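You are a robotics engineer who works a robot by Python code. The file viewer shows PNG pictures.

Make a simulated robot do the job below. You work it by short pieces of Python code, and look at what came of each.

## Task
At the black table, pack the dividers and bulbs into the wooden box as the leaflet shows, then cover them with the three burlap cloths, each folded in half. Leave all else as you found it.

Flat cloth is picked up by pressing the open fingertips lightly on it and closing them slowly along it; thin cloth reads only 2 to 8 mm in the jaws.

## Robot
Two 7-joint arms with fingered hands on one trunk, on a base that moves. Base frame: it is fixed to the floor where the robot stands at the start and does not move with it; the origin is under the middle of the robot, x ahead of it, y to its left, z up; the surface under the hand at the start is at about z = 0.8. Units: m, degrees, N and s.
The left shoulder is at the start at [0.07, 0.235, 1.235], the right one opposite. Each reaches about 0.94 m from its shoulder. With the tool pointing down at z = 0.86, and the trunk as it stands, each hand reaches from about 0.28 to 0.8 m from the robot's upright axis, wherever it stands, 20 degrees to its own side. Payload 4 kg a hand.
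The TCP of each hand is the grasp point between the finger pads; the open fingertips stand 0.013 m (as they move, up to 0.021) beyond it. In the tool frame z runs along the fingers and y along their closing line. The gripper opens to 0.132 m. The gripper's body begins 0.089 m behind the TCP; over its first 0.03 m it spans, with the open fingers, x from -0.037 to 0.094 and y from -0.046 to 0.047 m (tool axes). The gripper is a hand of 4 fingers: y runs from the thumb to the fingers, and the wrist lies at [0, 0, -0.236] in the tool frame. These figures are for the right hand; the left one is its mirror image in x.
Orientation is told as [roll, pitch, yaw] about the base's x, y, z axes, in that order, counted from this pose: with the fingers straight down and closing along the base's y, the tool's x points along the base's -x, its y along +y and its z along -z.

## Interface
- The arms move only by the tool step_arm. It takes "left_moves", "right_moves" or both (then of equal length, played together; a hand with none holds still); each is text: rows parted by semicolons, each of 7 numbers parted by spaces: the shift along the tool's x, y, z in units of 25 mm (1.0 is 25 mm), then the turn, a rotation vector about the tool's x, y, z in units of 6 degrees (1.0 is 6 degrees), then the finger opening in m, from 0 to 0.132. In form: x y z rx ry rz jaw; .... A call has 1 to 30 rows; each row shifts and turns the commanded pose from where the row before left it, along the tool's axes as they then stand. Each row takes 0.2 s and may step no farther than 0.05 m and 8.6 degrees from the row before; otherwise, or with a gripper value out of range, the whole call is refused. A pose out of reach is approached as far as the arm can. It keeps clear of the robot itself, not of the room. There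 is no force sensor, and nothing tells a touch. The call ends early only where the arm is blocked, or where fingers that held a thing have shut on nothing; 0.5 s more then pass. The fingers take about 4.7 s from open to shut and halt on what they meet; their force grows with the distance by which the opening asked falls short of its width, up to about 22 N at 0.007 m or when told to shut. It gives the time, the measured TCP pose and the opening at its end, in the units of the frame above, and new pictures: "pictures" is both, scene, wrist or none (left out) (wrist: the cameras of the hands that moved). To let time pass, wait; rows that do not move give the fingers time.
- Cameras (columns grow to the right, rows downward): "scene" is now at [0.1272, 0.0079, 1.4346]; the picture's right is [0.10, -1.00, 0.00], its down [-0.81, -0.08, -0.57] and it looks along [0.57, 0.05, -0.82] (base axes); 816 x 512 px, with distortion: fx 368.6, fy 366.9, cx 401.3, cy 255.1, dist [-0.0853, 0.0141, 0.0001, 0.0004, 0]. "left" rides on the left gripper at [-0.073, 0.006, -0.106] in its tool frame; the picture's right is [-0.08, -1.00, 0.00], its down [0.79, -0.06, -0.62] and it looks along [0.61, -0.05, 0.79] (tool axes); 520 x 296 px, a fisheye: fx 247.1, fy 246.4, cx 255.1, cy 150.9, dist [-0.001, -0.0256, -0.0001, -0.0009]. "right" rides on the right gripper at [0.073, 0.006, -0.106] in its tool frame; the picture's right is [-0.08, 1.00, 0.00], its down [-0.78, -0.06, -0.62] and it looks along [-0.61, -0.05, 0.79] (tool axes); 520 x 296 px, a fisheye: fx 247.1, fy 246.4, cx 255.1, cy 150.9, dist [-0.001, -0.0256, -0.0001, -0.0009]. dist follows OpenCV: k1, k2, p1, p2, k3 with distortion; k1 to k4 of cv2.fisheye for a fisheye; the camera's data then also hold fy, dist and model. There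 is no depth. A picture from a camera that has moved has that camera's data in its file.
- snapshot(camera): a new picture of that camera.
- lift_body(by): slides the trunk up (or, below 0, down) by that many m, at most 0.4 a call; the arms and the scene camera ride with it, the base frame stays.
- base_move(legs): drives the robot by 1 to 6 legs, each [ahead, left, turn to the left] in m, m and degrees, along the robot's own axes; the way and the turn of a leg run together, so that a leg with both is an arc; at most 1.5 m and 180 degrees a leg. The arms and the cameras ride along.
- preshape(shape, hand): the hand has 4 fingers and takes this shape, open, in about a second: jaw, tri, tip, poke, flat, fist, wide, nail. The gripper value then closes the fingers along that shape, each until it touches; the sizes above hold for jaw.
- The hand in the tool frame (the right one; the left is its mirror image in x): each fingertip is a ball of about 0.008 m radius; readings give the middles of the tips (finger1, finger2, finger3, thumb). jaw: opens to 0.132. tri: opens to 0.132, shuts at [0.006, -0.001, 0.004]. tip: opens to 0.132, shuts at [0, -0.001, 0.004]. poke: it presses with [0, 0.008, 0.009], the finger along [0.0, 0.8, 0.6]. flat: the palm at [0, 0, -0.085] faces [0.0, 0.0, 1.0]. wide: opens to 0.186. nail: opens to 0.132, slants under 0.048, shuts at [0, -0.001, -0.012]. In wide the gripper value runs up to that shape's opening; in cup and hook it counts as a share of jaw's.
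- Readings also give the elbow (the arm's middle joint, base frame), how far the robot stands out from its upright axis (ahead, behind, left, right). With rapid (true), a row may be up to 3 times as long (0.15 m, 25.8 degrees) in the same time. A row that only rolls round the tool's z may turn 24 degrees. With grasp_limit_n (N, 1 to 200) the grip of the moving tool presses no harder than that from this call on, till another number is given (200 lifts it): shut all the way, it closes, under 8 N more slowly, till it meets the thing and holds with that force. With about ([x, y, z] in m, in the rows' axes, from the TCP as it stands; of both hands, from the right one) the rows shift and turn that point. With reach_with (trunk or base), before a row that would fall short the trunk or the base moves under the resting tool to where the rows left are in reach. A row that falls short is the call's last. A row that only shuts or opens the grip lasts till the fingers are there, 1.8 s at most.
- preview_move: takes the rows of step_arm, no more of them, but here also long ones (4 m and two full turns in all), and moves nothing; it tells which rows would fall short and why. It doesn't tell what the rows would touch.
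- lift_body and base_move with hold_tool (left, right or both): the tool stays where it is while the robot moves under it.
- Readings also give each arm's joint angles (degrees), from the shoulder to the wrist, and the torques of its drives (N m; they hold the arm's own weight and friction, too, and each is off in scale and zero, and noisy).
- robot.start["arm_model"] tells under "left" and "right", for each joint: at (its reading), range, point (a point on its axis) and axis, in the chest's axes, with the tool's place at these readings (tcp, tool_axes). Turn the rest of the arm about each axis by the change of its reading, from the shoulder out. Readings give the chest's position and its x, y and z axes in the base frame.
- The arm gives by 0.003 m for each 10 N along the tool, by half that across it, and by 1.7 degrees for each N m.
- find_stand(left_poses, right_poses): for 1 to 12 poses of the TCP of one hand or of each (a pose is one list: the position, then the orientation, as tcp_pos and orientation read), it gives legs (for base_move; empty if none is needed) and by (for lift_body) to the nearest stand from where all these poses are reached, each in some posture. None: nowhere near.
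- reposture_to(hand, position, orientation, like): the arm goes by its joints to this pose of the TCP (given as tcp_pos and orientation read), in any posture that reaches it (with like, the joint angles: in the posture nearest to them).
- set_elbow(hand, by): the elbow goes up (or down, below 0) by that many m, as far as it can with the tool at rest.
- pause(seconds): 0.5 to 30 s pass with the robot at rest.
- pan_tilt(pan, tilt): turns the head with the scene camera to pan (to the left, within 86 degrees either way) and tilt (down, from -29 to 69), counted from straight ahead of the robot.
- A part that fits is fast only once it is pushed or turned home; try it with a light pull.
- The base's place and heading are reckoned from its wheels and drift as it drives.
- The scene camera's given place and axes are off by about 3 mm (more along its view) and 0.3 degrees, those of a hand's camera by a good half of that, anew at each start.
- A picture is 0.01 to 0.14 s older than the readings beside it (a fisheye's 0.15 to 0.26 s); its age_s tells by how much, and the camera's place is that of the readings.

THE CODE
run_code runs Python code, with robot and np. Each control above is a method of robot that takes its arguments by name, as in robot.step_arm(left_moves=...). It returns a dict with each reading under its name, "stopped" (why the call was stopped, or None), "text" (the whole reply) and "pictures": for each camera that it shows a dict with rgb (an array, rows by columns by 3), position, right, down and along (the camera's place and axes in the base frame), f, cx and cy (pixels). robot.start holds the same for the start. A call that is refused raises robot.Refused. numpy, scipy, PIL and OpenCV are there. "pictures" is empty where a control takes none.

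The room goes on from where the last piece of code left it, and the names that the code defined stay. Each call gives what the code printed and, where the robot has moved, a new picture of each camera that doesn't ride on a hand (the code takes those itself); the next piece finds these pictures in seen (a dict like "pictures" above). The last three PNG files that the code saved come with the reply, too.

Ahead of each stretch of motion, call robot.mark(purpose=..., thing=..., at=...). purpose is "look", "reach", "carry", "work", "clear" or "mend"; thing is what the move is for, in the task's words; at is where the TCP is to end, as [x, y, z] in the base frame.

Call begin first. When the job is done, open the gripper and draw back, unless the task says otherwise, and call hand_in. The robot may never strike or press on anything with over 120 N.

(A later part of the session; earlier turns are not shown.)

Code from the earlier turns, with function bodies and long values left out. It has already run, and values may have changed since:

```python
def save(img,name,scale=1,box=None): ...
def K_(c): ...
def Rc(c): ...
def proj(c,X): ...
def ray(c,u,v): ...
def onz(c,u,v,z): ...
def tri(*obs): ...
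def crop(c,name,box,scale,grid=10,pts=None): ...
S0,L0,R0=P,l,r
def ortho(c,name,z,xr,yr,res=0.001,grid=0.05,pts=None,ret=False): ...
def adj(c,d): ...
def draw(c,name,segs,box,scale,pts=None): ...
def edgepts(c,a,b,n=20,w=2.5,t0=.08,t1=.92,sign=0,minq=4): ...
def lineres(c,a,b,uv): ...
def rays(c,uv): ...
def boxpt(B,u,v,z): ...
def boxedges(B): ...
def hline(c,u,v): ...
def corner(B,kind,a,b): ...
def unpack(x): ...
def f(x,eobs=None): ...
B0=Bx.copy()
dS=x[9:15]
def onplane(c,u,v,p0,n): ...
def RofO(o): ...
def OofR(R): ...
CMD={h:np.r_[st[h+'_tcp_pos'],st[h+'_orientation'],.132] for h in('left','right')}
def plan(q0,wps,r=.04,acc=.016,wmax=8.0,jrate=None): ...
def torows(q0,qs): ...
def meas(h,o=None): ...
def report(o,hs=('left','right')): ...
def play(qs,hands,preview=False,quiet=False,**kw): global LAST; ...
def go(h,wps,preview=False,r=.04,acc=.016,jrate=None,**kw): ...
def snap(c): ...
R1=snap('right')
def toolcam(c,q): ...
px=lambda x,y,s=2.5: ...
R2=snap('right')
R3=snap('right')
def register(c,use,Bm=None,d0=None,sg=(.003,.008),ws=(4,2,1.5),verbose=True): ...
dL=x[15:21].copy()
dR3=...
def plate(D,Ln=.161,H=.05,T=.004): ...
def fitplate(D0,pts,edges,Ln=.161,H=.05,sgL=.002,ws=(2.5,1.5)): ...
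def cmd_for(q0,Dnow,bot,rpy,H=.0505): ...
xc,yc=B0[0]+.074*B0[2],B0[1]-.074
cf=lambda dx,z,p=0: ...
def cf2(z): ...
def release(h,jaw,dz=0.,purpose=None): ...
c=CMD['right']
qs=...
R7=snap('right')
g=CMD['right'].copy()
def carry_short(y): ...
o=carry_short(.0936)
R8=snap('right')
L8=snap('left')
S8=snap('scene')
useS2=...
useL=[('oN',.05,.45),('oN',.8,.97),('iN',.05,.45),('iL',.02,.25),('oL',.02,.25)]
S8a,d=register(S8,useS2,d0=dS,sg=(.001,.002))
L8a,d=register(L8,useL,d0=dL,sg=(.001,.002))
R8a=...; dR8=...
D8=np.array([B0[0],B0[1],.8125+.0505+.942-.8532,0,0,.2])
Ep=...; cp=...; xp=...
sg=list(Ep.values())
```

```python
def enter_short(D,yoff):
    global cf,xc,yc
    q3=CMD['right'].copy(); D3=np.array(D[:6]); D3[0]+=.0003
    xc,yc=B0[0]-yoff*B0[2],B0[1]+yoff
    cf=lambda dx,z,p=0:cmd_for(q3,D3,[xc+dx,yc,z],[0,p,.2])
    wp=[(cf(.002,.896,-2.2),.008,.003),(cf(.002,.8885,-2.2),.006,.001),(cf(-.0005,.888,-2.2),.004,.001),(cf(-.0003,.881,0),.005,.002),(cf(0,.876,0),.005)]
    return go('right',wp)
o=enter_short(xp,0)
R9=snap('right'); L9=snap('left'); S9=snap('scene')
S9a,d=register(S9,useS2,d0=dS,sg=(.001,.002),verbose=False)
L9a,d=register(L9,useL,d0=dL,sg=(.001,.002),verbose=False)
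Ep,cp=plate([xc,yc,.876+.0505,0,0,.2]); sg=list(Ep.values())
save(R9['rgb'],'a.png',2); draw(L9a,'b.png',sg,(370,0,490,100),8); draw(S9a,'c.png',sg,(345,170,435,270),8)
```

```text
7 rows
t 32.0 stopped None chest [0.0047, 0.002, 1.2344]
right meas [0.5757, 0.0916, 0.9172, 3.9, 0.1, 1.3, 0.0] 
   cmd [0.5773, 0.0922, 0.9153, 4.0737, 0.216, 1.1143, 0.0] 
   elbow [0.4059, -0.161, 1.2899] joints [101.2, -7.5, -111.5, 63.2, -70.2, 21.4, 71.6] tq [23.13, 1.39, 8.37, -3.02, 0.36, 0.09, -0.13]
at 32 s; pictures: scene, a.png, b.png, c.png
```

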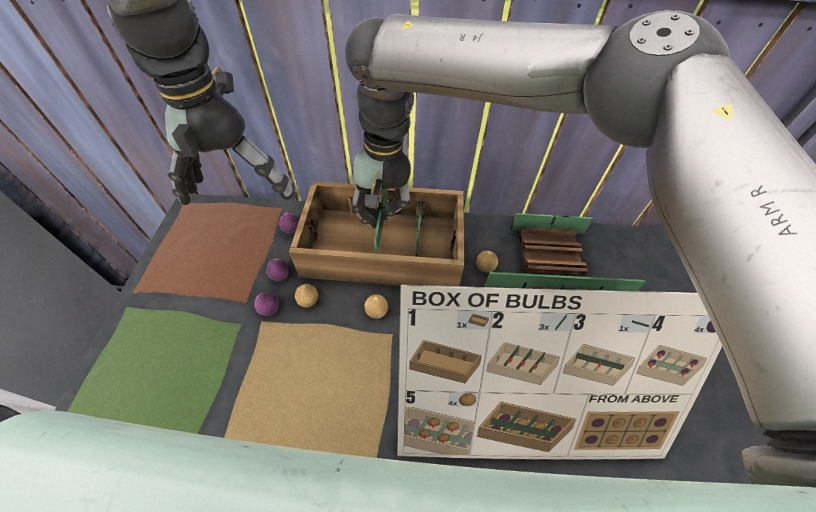

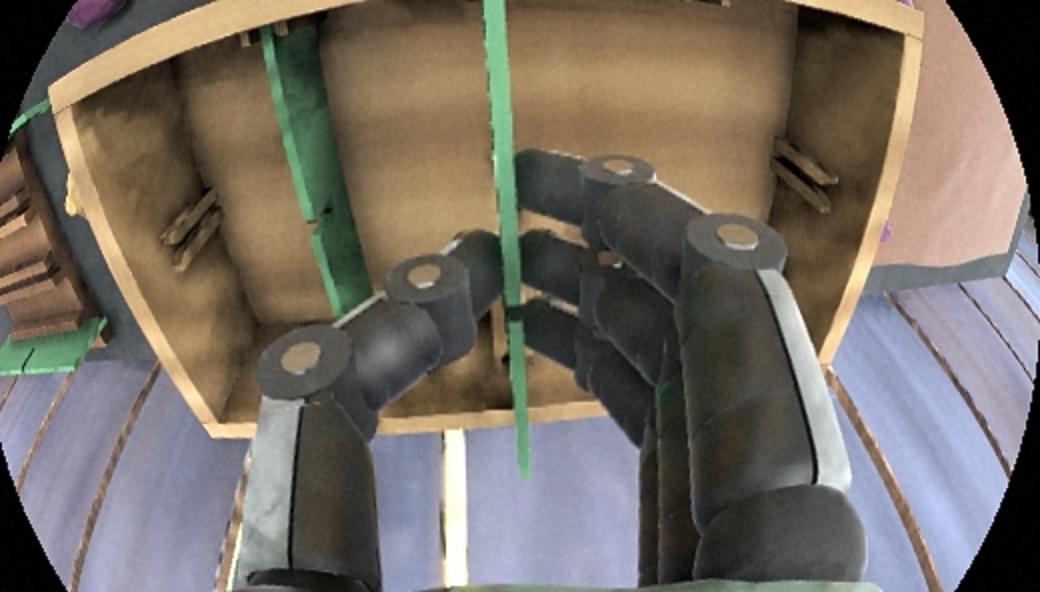

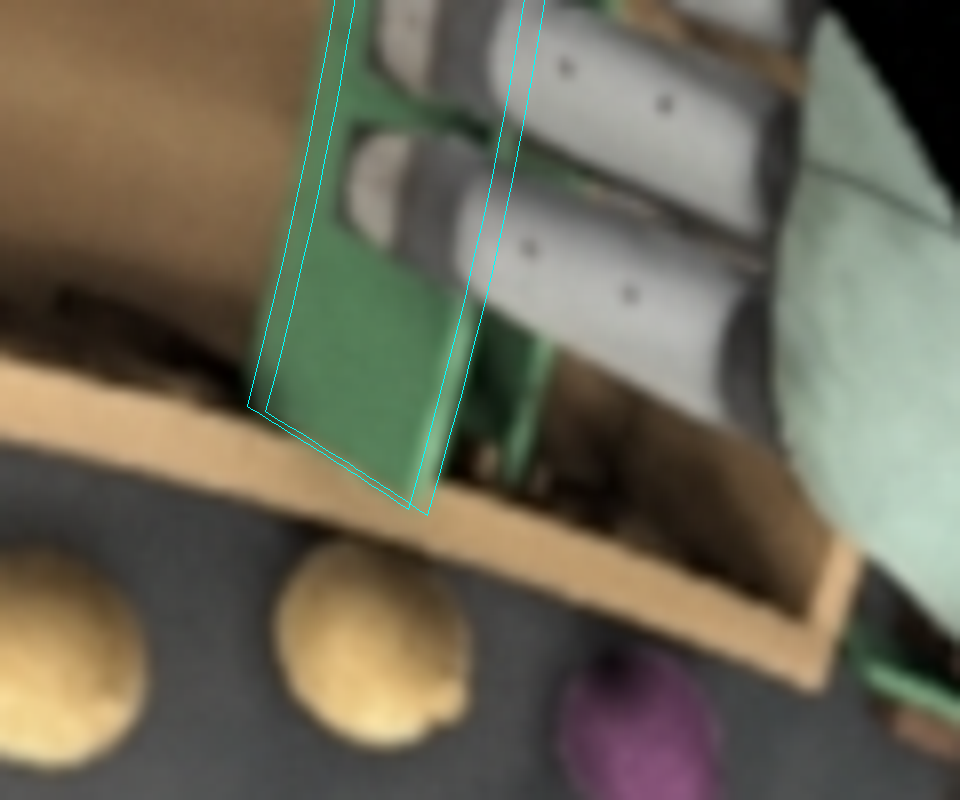

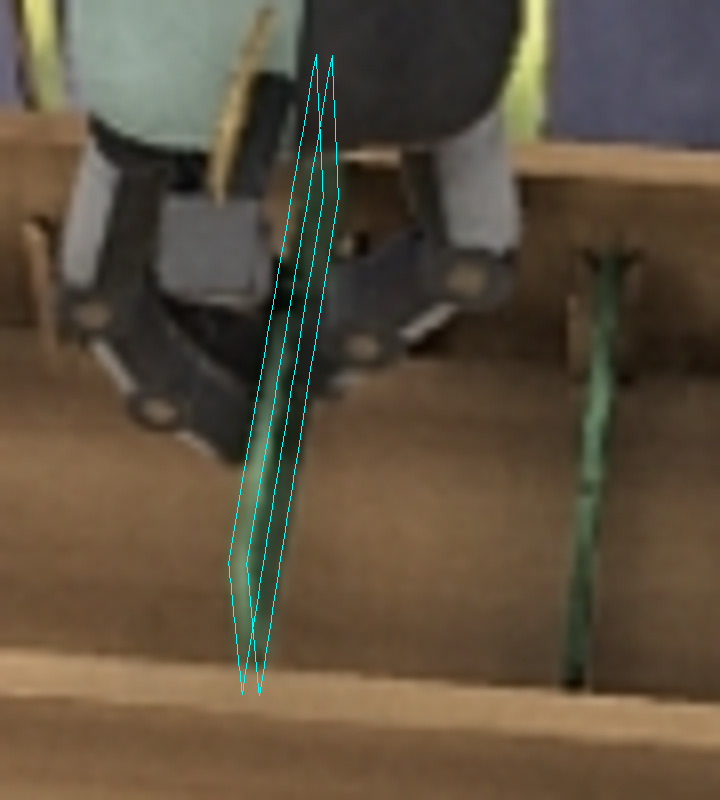

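```python
o=go('right',[(cf(0,.868),.006,.003),(cf(0,.825),.012,.003),(cf(0,.8105),.005)])
R10=snap('right'); save(R10['rgb'],'a.png',2)
```

```text
9 rows
t 34.1 stopped None chest [0.0038, 0.0018, 1.2337]
right meas [0.5752, 0.092, 0.8542, 4.0, 0.1, 1.4, 0.0] 
   cmd [0.5773, 0.0922, 0.8498, 4.0737, 0.216, 1.1143, 0.0] 
   elbow [0.4078, -0.1529, 1.253] joints [95.5, -9.0, -115.8, 60.5, -64.8, 18.9, 71.5] tq [19.6, 1.12, 5.38, -2.36, -0.01, -0.3, -0.22]
at 34 s; pictures: scene, a.png
```

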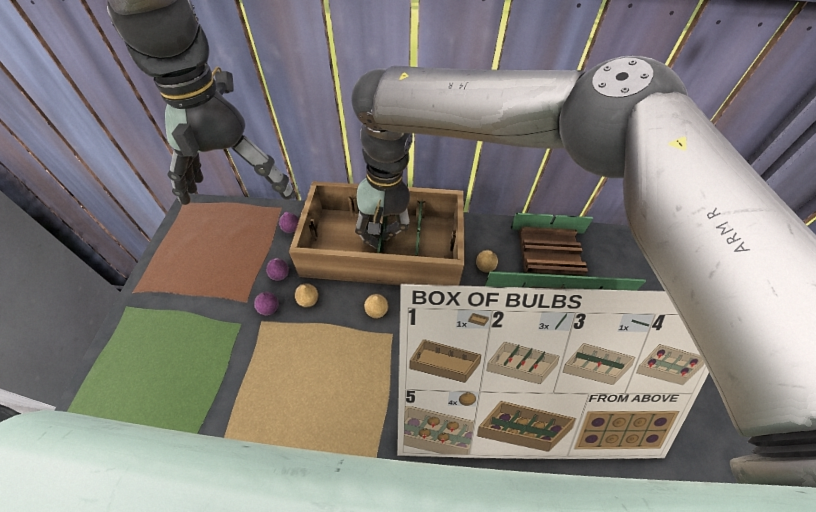

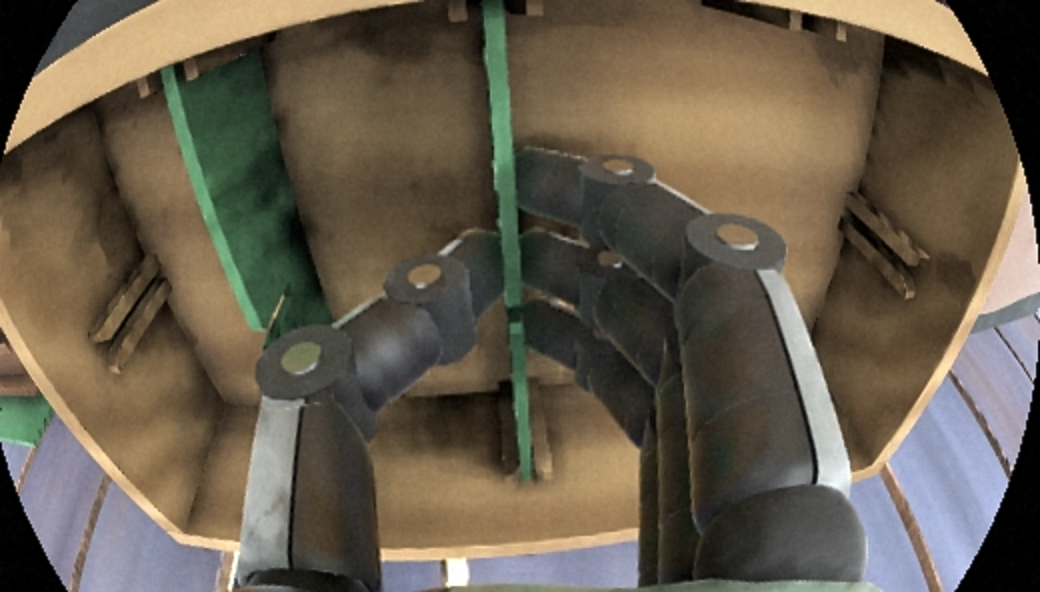

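```python
def isect(*obs):
    A=np.zeros((2,2));b=np.zeros(2)
    for c,u,v in obs:
        p,d=hline(c,u,v); M=np.eye(2)-np.outer(d,d); A+=M;b+=M@p
    return np.linalg.solve(A,b).round(3)
print(isect((R1,*px(200,310)),(R7,*px(200,385))), isect((R2,*px(100,420)),(R7,*px(200,385))))
for u,v in[(491,100),(560,165),(548,185),(650,190)]: print(u,v,isect((S0,u,v),(R7,*px(200,385))),isect((S0,u,v),(R1,*px(200,310))))
print(isect((S0,411,100),(R3,*px(725,560))),isect((R9,*px(456,500,2)),(R3,*px(725,560))))
c=CMD['right']
go('right',[([c[0],c[1],.945,*c[3:]],.04),([.6539,-.271,.945,0,0,91.5,0],.04),([.6539,-.271,.8555,0,0,91.5,0],.04),([.6539,-.271,.97,0,0,91.5,0],.04),([.577,.167,.97,5,0,0,0],.04),([.577,.167,.85,5,0,0,0],.04)],preview=True)
```

```text
[ 0.774 -0.232] [ 0.754 -0.245]
491 100 [ 0.933 -0.127] [ 0.964 -0.133]
560 165 [ 0.73 -0.26] [ 0.724 -0.258]
548 185 [ 0.736 -0.256] [ 0.731 -0.254]
650 190 [ 0.583 -0.357] [ 0.564 -0.341]
[0.835 0.055] [0.779 0.05 ]
34 rows; right hand would fall short: row 30 (row 30: joint 2 at its end (1 is at the shoulder); short by 0.008 m and 0.0 degrees; the last pose is in reach with the trunk moved by -0.05 m; with reach_with the robot looks for a place from which the rows are in reach)
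right fingertips at the last pose, as now bent (base frame): [[0.552, 0.175, 0.847], [0.575, 0.174, 0.847], [0.598, 0.174, 0.847], [0.575, 0.159, 0.848]]
at 34 s; pictures: scene
```

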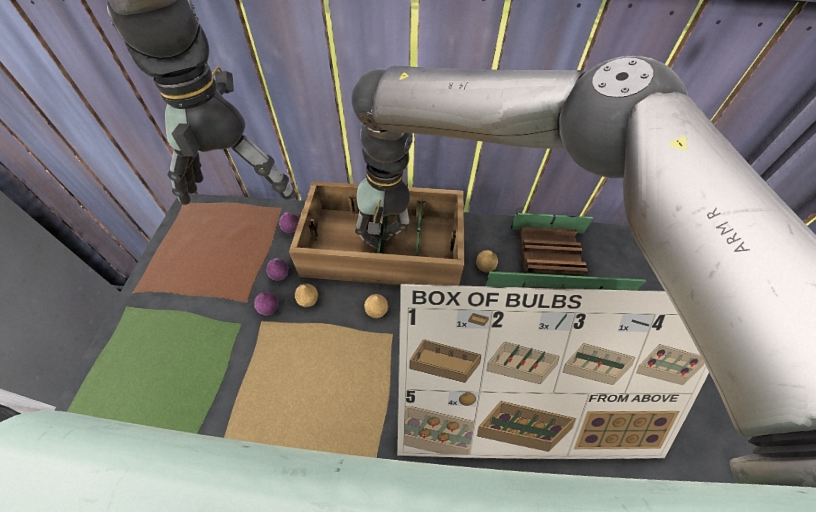

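```python
def gapline(c,v,u0,u1):
    row=c['rgb'][v,u0:u1].astype(float); w=np.maximum(row[:,1]-row[:,2]-20,0); return u0+(w@np.arange(len(w)))/max(w.sum(),1e-9)
for v,a,b in[(200,520,540),(150,535,560),(205,575,600)]:
    u=gapline(S0,v,a,b); print(v,round(u,1),hline(S0,u,v))
for c,nm in((R1,'R1'),(R2,'R2'),(R7,'R7')):
    for v in(190,210):
        u=gapline(c,v,0,60); print(nm,v,round(u,1),hline(c,u,v))
uS=gapline(S0,200,520,540)
for c in(R1,R2,R7): print(isect((S0,uS,200),(c,gapline(c,210,0,60),210)))
uS=gapline(S0,205,575,600)
for c in(R1,R2,R7): print(isect((S0,uS,205),(c,gapline(c,210,0,60),210)))
```

```text
200 527.9 (array([0.1272, 0.0079]), array([ 0.93352949, -0.35850062]))
150 546.1 (array([0.1272, 0.0079]), array([ 0.93490272, -0.35490408]))
205 586.7 (array([0.1272, 0.0079]), array([ 0.85424452, -0.51987143]))
R1 190 22.4 (array([ 0.5511, -0.348 ]), array([0.89713763, 0.44175115]))
R1 210 13.0 (array([ 0.5511, -0.348 ]), array([0.89355944, 0.44894491]))
R2 190 20.7 (array([ 0.5493, -0.3478]), array([0.8996973 , 0.43651435]))
R2 210 11.1 (array([ 0.5493, -0.3478]), array([0.89649321, 0.44305747]))
R7 190 49.2 (array([ 0.5997, -0.3461]), array([0.84864648, 0.52896045]))
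R7 210 38.3 (array([ 0.5997, -0.3461]), array([0.84729483, 0.53112284]))
[ 0.769 -0.239]
[ 0.77  -0.239]
[ 0.77  -0.239]
[ 0.639 -0.304]
[ 0.639 -0.304]
[ 0.653 -0.312]
at 34 s; pictures: none, as the robot has not moved
```

```python
robot.mark(purpose='clear',thing='short divider',at=[.577,.092,.93])
play(release('right',.018,.003),['right'],quiet=True)
robot.mark(purpose='reach',thing='short divider',at=[.6539,-.2715,.8555])
o=robot.preshape(shape='tip',hand='left'); print(o['left_fingertips'],o['left_opening'])
c=CMD['right']; g=[.6539,-.2715,.8555,0,0,91.5]
qs=plan(c,[([c[0],c[1],.885,*c[3:6],.018],.02,.005),([c[0],c[1],.945,*c[3:6],.018],.04,.035),([g[0],g[1],.945,0,0,91.5,.018],.04,.04),([g[0],g[1],.885,0,0,91.5,.018],.03,.005),(g+[.018],.015)])
def ease(q0,q1,n,n0=0,n1=None):
    n1=n1 or n; t=np.clip((np.arange(1,n+1)-n0)/(n1-n0),0,1); s=t*t*(3-2*t)
    out=np.array(q0)+s[:,None]*(np.array(q1)-np.array(q0)); out[:,6]=q0[6]+t*(q1[6]-q0[6]); return out
ql=ease(CMD['left'],[.50,.335,1.06,0,0,0,.054],len(qs))
o=play(np.c_[ql,qs],['left','right']); print(o['left_fingertips'])
R11=snap('right'); L11=snap('left'); o11=o; save(R11['rgb'],'a.png',2); save(L11['rgb'],'b.png',2.5); crop(snap('scene'),'c.png',(80,60,300,240),5)
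```

```text
[[-0.0229, 0.1023, -0.0119], [0.0004, 0.0742, 0.0048], [0.0227, 0.1025, -0.012], [0.0004, -0.0763, 0.0044]] 0.1318
20 rows
t 41.7 stopped None chest [0.0049, 0.0005, 1.2344]
left meas [0.499, 0.3335, 1.0614, 0.1, 0.0, -0.1, 0.0536] 
   cmd [0.5, 0.335, 1.06, 0.0, 0.0, 0.0, 0.054] 
   elbow [0.243, 0.4739, 1.4208] joints [-37.4, 133.3, 41.1, 108.2, -73.7, 29.3, -129.4] tq [14.44, 9.26, 6.95, -4.12, -0.01, 0.03, 0.0]
right meas [0.6518, -0.2725, 0.8575, -0.2, 0.2, 91.5, 0.0175] 
   cmd [0.6539, -0.2715, 0.8555, 0.0, 0.0, 91.5, 0.018] 
   elbow [0.3919, -0.365, 1.2739] joints [100.4, 25.9, -126.7, 66.0, -63.4, 20.8, -49.4] tq [24.37, -1.96, 7.49, -3.44, 0.12, 0.04, -0.16]
[[-0.0225, 0.1036, -0.0121], [0.0004, 0.0349, 0.0048], [0.023, 0.1033, -0.012], [0.0003, -0.0359, 0.0035]]
at 42 s; pictures: scene, a.png, b.png, c.png
```

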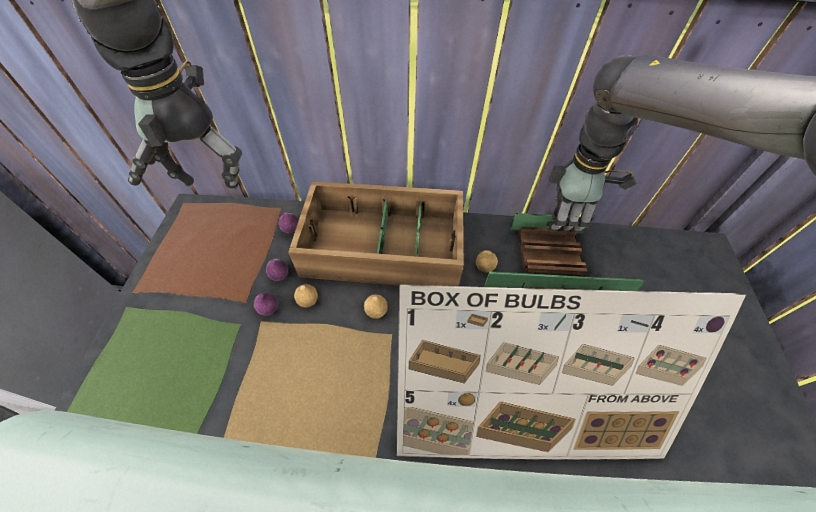

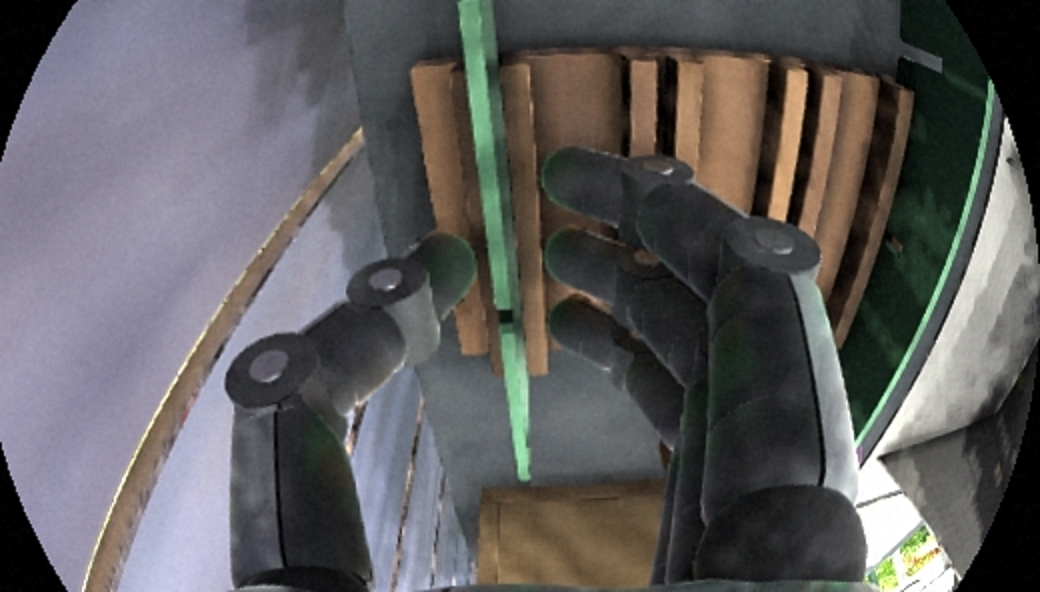

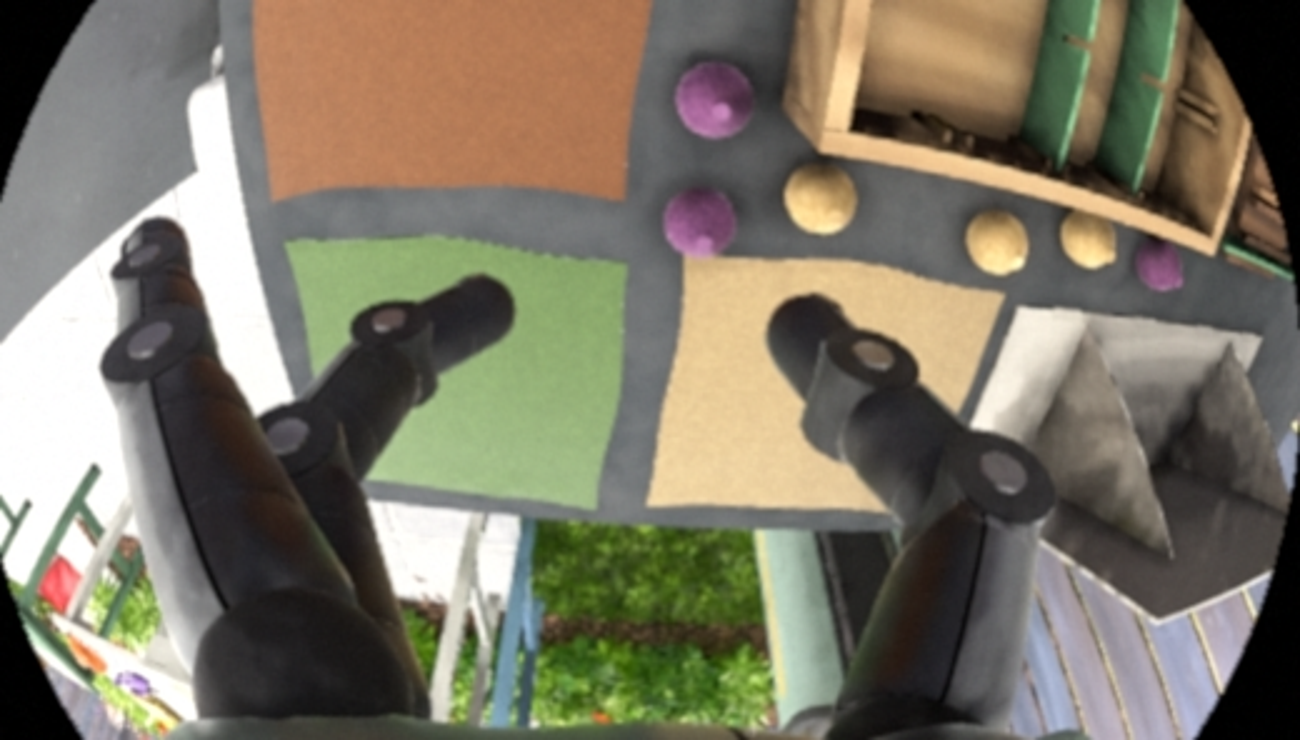

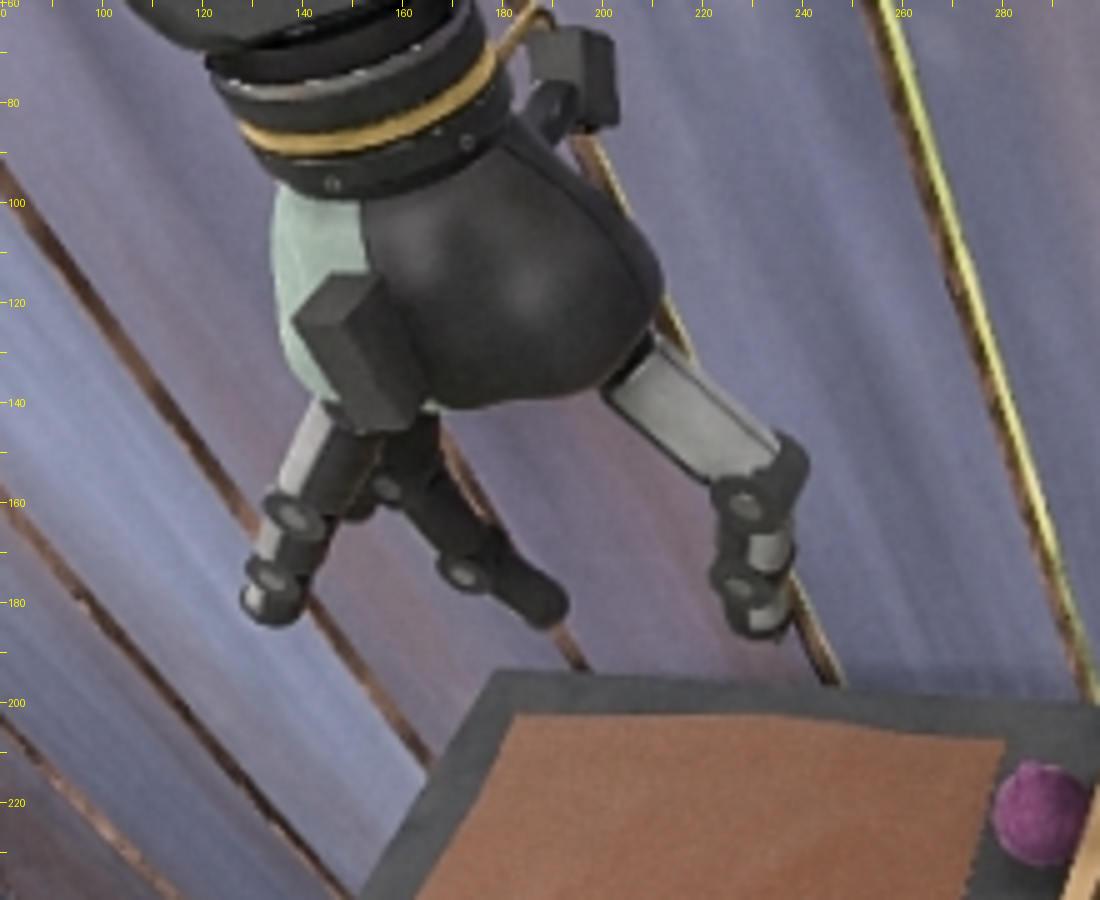

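```python
g=CMD['right'].copy(); g[0]+=.0018; g2=g.copy(); g2[6]=0
o=play([g,g2,g2],['right'],quiet=True); print(o['right_fingertips'])
robot.mark(purpose='carry',thing='short divider',at=[.577,.167,.853])
c=CMD['right']; h=[.5768,.167,1.003,5,.17,.6,0]
o=go('right',[([c[0],c[1],.885,0,0,91.5,0],.015,0.005),([c[0],c[1],.975,0,0,91.5,0],.04),(h,.04)])
if not o['stopped']:
    o=robot.lift_body(by=-.06); LAST=o
    for k in CMD: CMD[k][2]-=.06
    report(o)
R12=snap('right'); L12=snap('left'); S12=snap('scene'); o12=o
save(R12['rgb'],'a.png',2); save(L12['rgb'],'b.png',2)
```

```text
[[0.0238, 0.0072, 0.005], [0.0, 0.0083, 0.0058], [-0.0236, 0.0085, 0.0047], [0.0002, -0.0079, 0.0026]]
18 rows
t 48.0 stopped None chest [0.0049, 0.0022, 1.2347]
right meas [0.5749, 0.1664, 1.005, 5.2, 0.0, 0.5, 0.0001] 
   cmd [0.5768, 0.167, 1.003, 5.0, 0.17, 0.6, 0.0] 
   elbow [0.3702, -0.072, 1.3049] joints [104.4, -23.0, -102.9, 37.2, -84.5, 25.2, 60.3] tq [21.31, 2.57, 6.11, -3.19, 0.29, 0.16, -0.25]
t 49.3 stopped None chest [0.0042, 0.0023, 1.1744]
left meas [0.4986, 0.3344, 1.0016, 0.1, 0.0, -0.2, 0.0536] 
   cmd [0.5, 0.335, 1.0, 0.0, 0.0, 0.0, 0.054] 
   elbow [0.243, 0.474, 1.361] joints [-37.6, 133.3, 41.4, 108.1, -73.9, 29.3, -129.4] tq [14.29, 9.14, 6.6, -3.83, 0.12, -0.06, -0.04]
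right meas [0.574, 0.1665, 0.9456, 5.3, 0.0, 0.7, 0.0001] 
   cmd [0.5768, 0.167, 0.943, 5.0, 0.17, 0.6, 0.0] 
   elbow [0.3699, -0.073, 1.246] joints [104.8, -22.7, -103.4, 37.9, -84.0, 25.9, 60.7] tq [20.87, 2.23, 5.46, -3.61, 0.43, 0.11, -0.3]
at 49 s; pictures: scene, a.png, b.png
```

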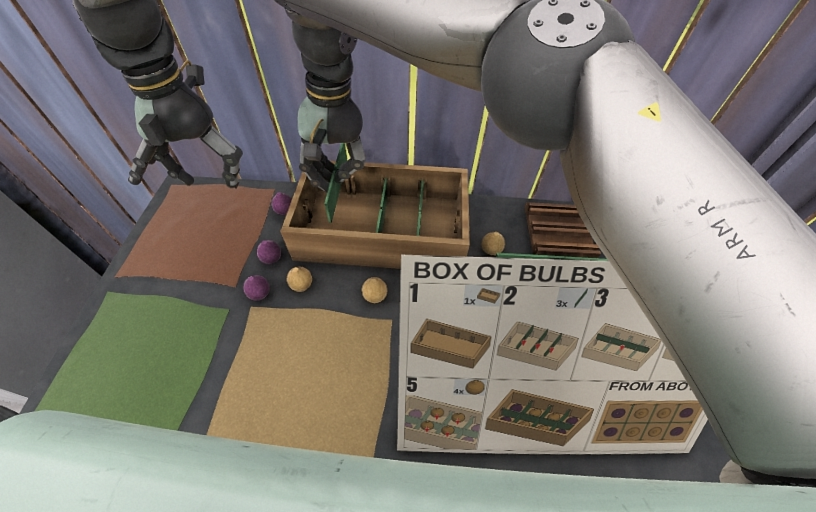

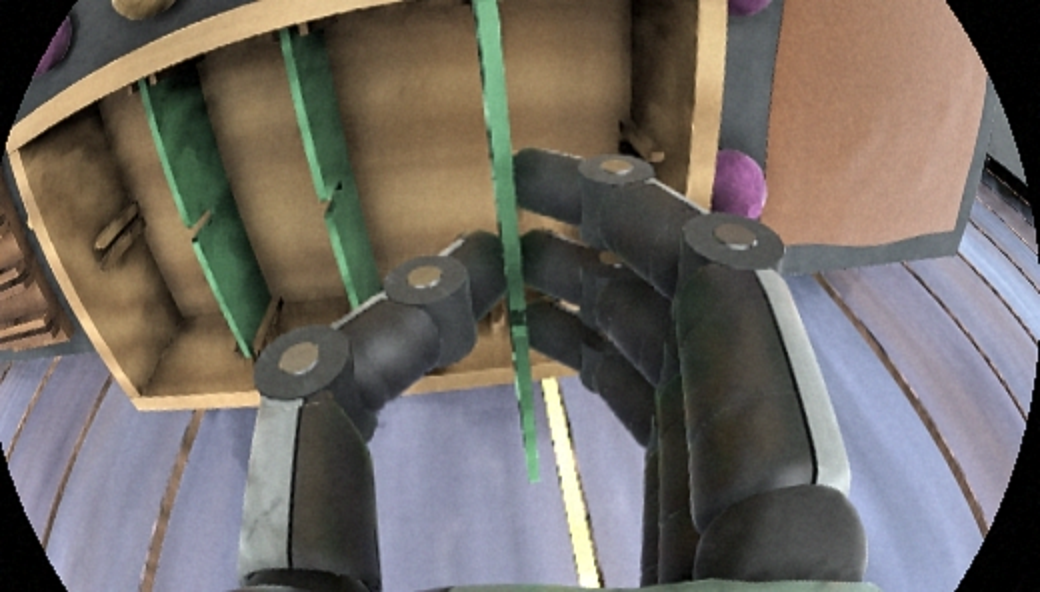

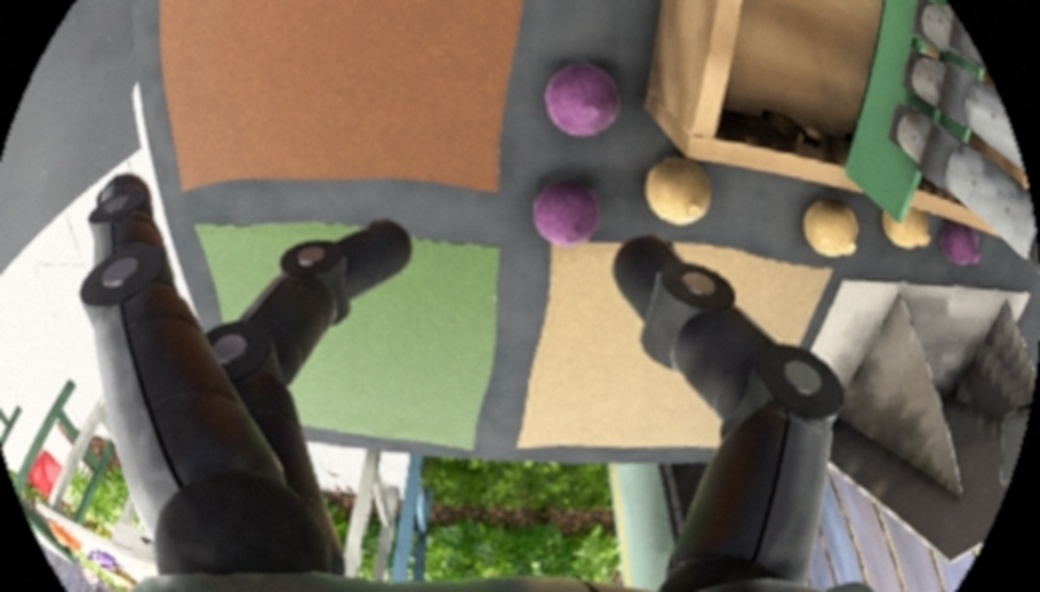

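```python
S12a,d=register(S12,[('oN',.05,.95),('oF',.4,.95),('oL',.05,.8),('oR',.05,.95),('iN',.05,.95),('iF',.4,.95),('iL',.05,.8),('iR',.05,.95),('bN',.05,.55)],d0=dS,sg=(.001,.002))
L12a,dL12=register(L12,[('oN',.02,.3),('oN',.6,.85),('iN',.02,.25),('iL',.02,.4),('oL',.02,.4),('bL',.02,.35)],d0=dL,sg=(.002,.004))
R12a,dR12=register(R12,[('iN',.6,.98),('oN',.6,.98),('oR',.03,.95),('iR',.03,.95),('iL',.05,.4),('oL',.05,.4),('oF',.2,.23),('oF',.28,.38),('iF',.28,.38),('oF',.75,.97),('iF',.75,.97)],d0=dR8)
D12=np.array([B0[0]-.001,B0[1]+.074,.954,0,0,.2]); Ep,cp=plate(D12); sg=list(Ep.values())
draw(R12a,'a.png',sg+list(boxedges(B0).values())[:8],(0,0,520,296),2); crop(L12,'b.png',(390,20,500,120),9,pts=proj(L12a,[cp(-1,1,1),cp(-1,0,0)])); crop(S12,'c.png',(295,135,385,235),9,pts=proj(S12a,[cp(-1,0,1),cp(-1,0,0)]))
print(proj(L12a,[cp(-1,1,1),cp(-1,0,0)]),proj(S12a,[cp(-1,0,1),cp(-1,0,0)]),proj(R12a,cp(1,0,0)))
c=CMD['right']; go('right',[([c[0]+.003,c[1],.93,*c[3:]],.006),([c[0]+.003,c[1],.85,*c[3:]],.01)],preview=True)
```

```text
[-0.0007 -0.0001 -0.0002  0.0011  0.0004 -0.0011] [('oN', 16, 0.02), ('oF', 16, -0.07), ('oL', 16, -0.02), ('oR', 15, 0.01), ('iN', 16, 0.01), ('iF', 16, 0.02), ('iL', 16, 0.02), ('iR', 16, 0.04), ('bN', 16, -0.05)]
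[-0.0021  0.0005 -0.0049  0.0073  0.0012  0.0023] [('oN', 16, 0.07), ('oN', 16, 0.02), ('iN', 16, -0.12), ('iL', 16, 0.07), ('oL', 16, 0.01), ('bL', 16, -0.04)]
[ 0.0025 -0.0013  0.0018  0.0033 -0.0021 -0.0053] [('iN', 16, -0.14), ('oN', 16, 0.26), ('oR', 14, -0.09), ('iR', 16, 0.01), ('iL', 16, 0.0), ('oL', 14, 0.04), ('oF', 16, 0.19), ('oF', 16, -0.02), ('iF', 16, -0.26), ('oF', 16, -0.01), ('iF', 16, -0.04)]
[[421.51472189  87.28937073]
 [450.22990584 112.73201343]] [[329.17310682 223.28626294]
 [324.14089298 202.72104037]] [[266.01392942 239.91086951]]
12 rows; every row is in reach
right fingertips at the last pose, as now bent (base frame): [[0.554, 0.174, 0.847], [0.577, 0.174, 0.847], [0.6, 0.174, 0.847], [0.577, 0.158, 0.848]]
at 49 s; pictures: scene, a.png, b.png, c.png
```

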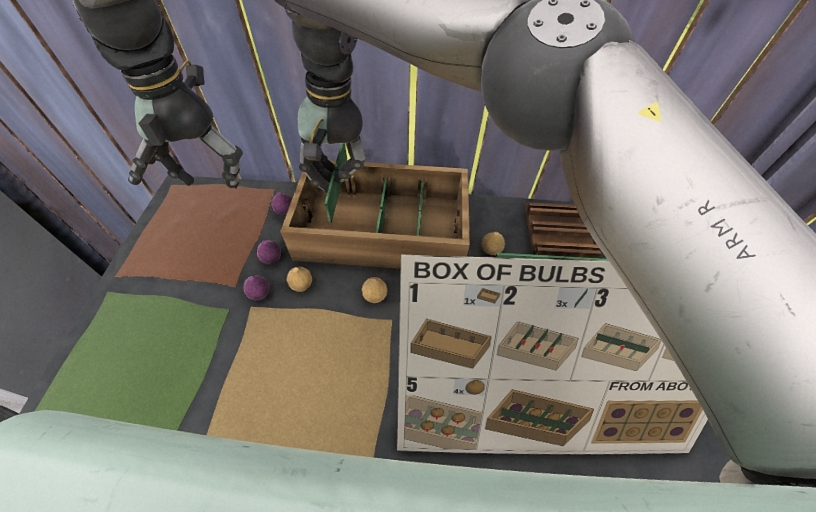

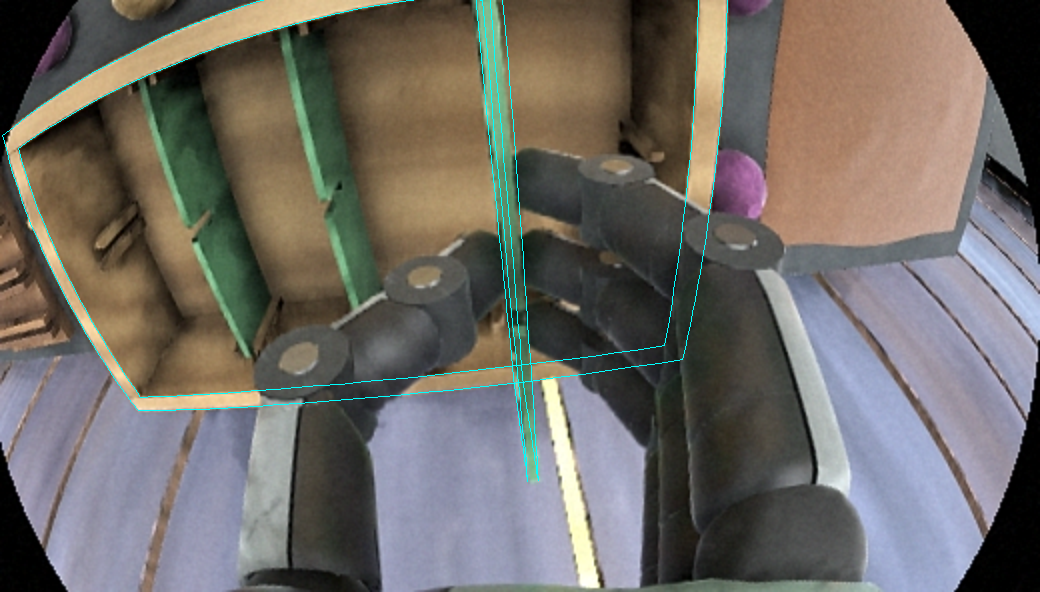

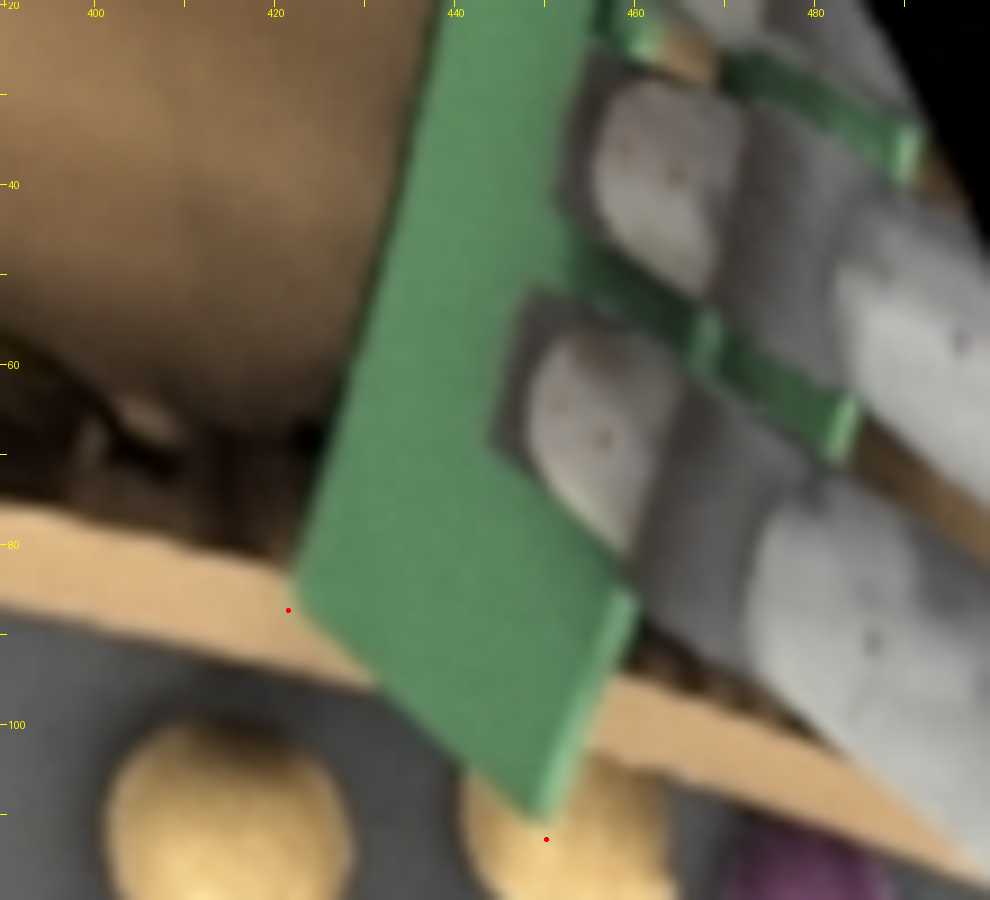

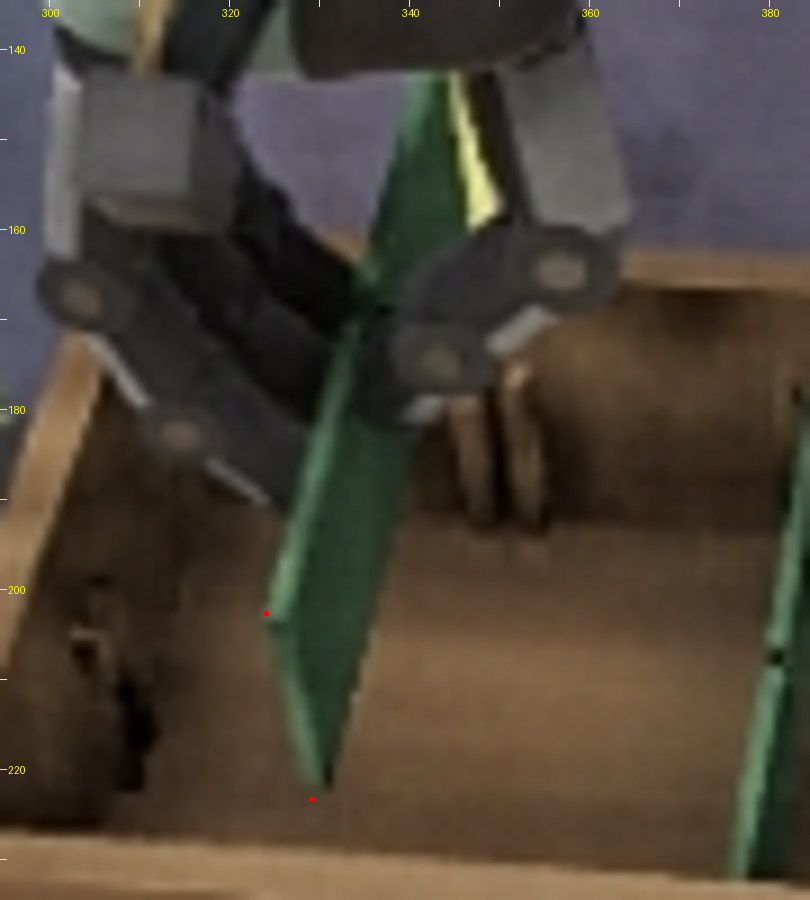

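```python
xp,Ep,cp=fitplate(D12,[(L12a,(-1,1,1),421.7,85),(L12a,(-1,0,0),449.7,111.3),(S12a,(-1,0,0),325,203.5),(S12a,(-1,0,1),330,222.3),(R12a,(1,0,0),267,240.7)],
  [(L12a,'botl',.05,.6),(L12a,'nearl',.1,.9),(R12a,'topl',.02,.22),(R12a,'topl',.75,.97),(R12a,'topr',.03,.3),(R12a,'topr',.85,.98),(S12a,'botr',.05,.45),(S12a,'topl',.02,.2)])
for a in(-1,1):
    for k in(0,1): print(a,k,cp(a,0,k).round(4))
sg=list(Ep.values())
draw(R12a,'a.png',sg,(200,0,320,260),4); draw(L12a,'b.png',sg,(390,20,500,120),8); draw(S12a,'c.png',sg,(295,135,385,235),8)
```

```text
fit [ 0.5888  0.1661  0.9531  0.5985 -0.7829  0.7317  0.1615  0.0502]
 pts [[-0.6, 0.7], [0.1, 0.2], [0.0, -0.0], [-0.2, 1.4], [-0.2, -0.1]]
 edges [('botl', 9, -0.06), ('nearl', 8, -0.35), ('topl', 10, -0.1), ('topl', 10, 0.21), ('topr', 8, 0.12), ('topr', 10, -0.24), ('botr', 9, 0.02), ('topl', 10, -0.14)]
-1 0 [0.5081 0.165  0.952 ]
-1 1 [0.5088 0.1656 0.9019]
1 0 [0.6696 0.1671 0.9543]
1 1 [0.6703 0.1676 0.9041]
at 49 s; pictures: a.png, b.png, c.png
```

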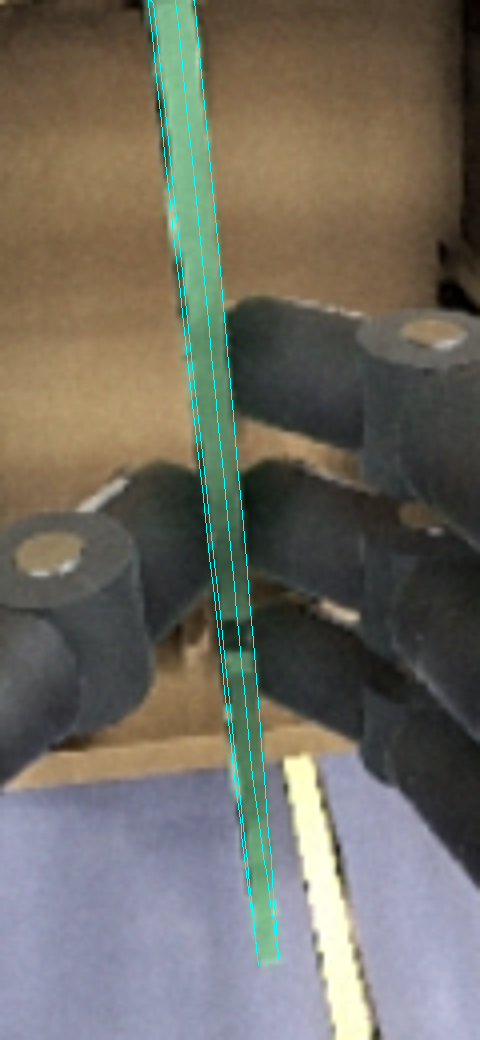

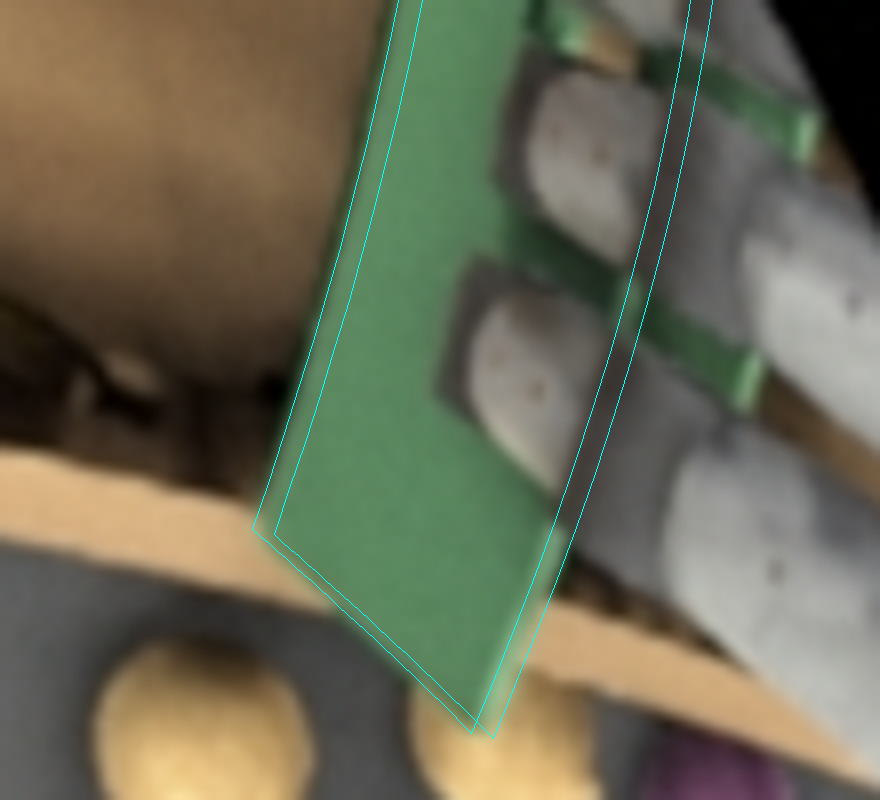

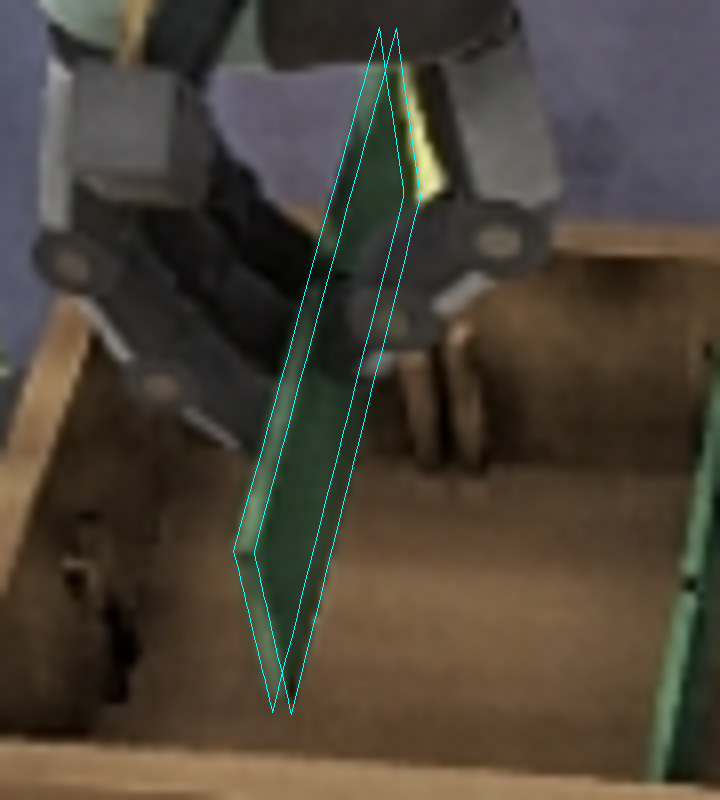

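```python
D=xp[:6].copy(); D[4]=-.4; D[0]=.5890; D[3]=0.2; D[1]=.1664
o=enter_short(D,.074)
R13=snap('right'); L13=snap('left'); S13=snap('scene')
S13a=adj(S13,dS); L13a=adj(L13,dL12)
Ep,cp=plate([xc,yc,.876+.0505,0,0,.2]); sg=list(Ep.values())
save(R13['rgb'],'a.png',2); draw(L13a,'b.png',sg,(380,10,490,110),8); draw(S13a,'c.png',sg,(295,145,385,245),8)
```

```text
6 rows
t 51.5 stopped None chest [0.0041, 0.0025, 1.1734]
right meas [0.5732, 0.1657, 0.918, 5.2, 0.2, 0.1, 0.0001] 
   cmd [0.5765, 0.167, 0.9164, 4.7991, 0.5695, 0.0663, 0.0] 
   elbow [0.3751, -0.0831, 1.2481] joints [105.9, -21.1, -111.8, 45.7, -74.7, 31.7, 69.3] tq [21.5, 3.28, 6.18, -3.56, 0.29, 0.04, -0.22]
at 52 s; pictures: scene, a.png, b.png, c.png
```

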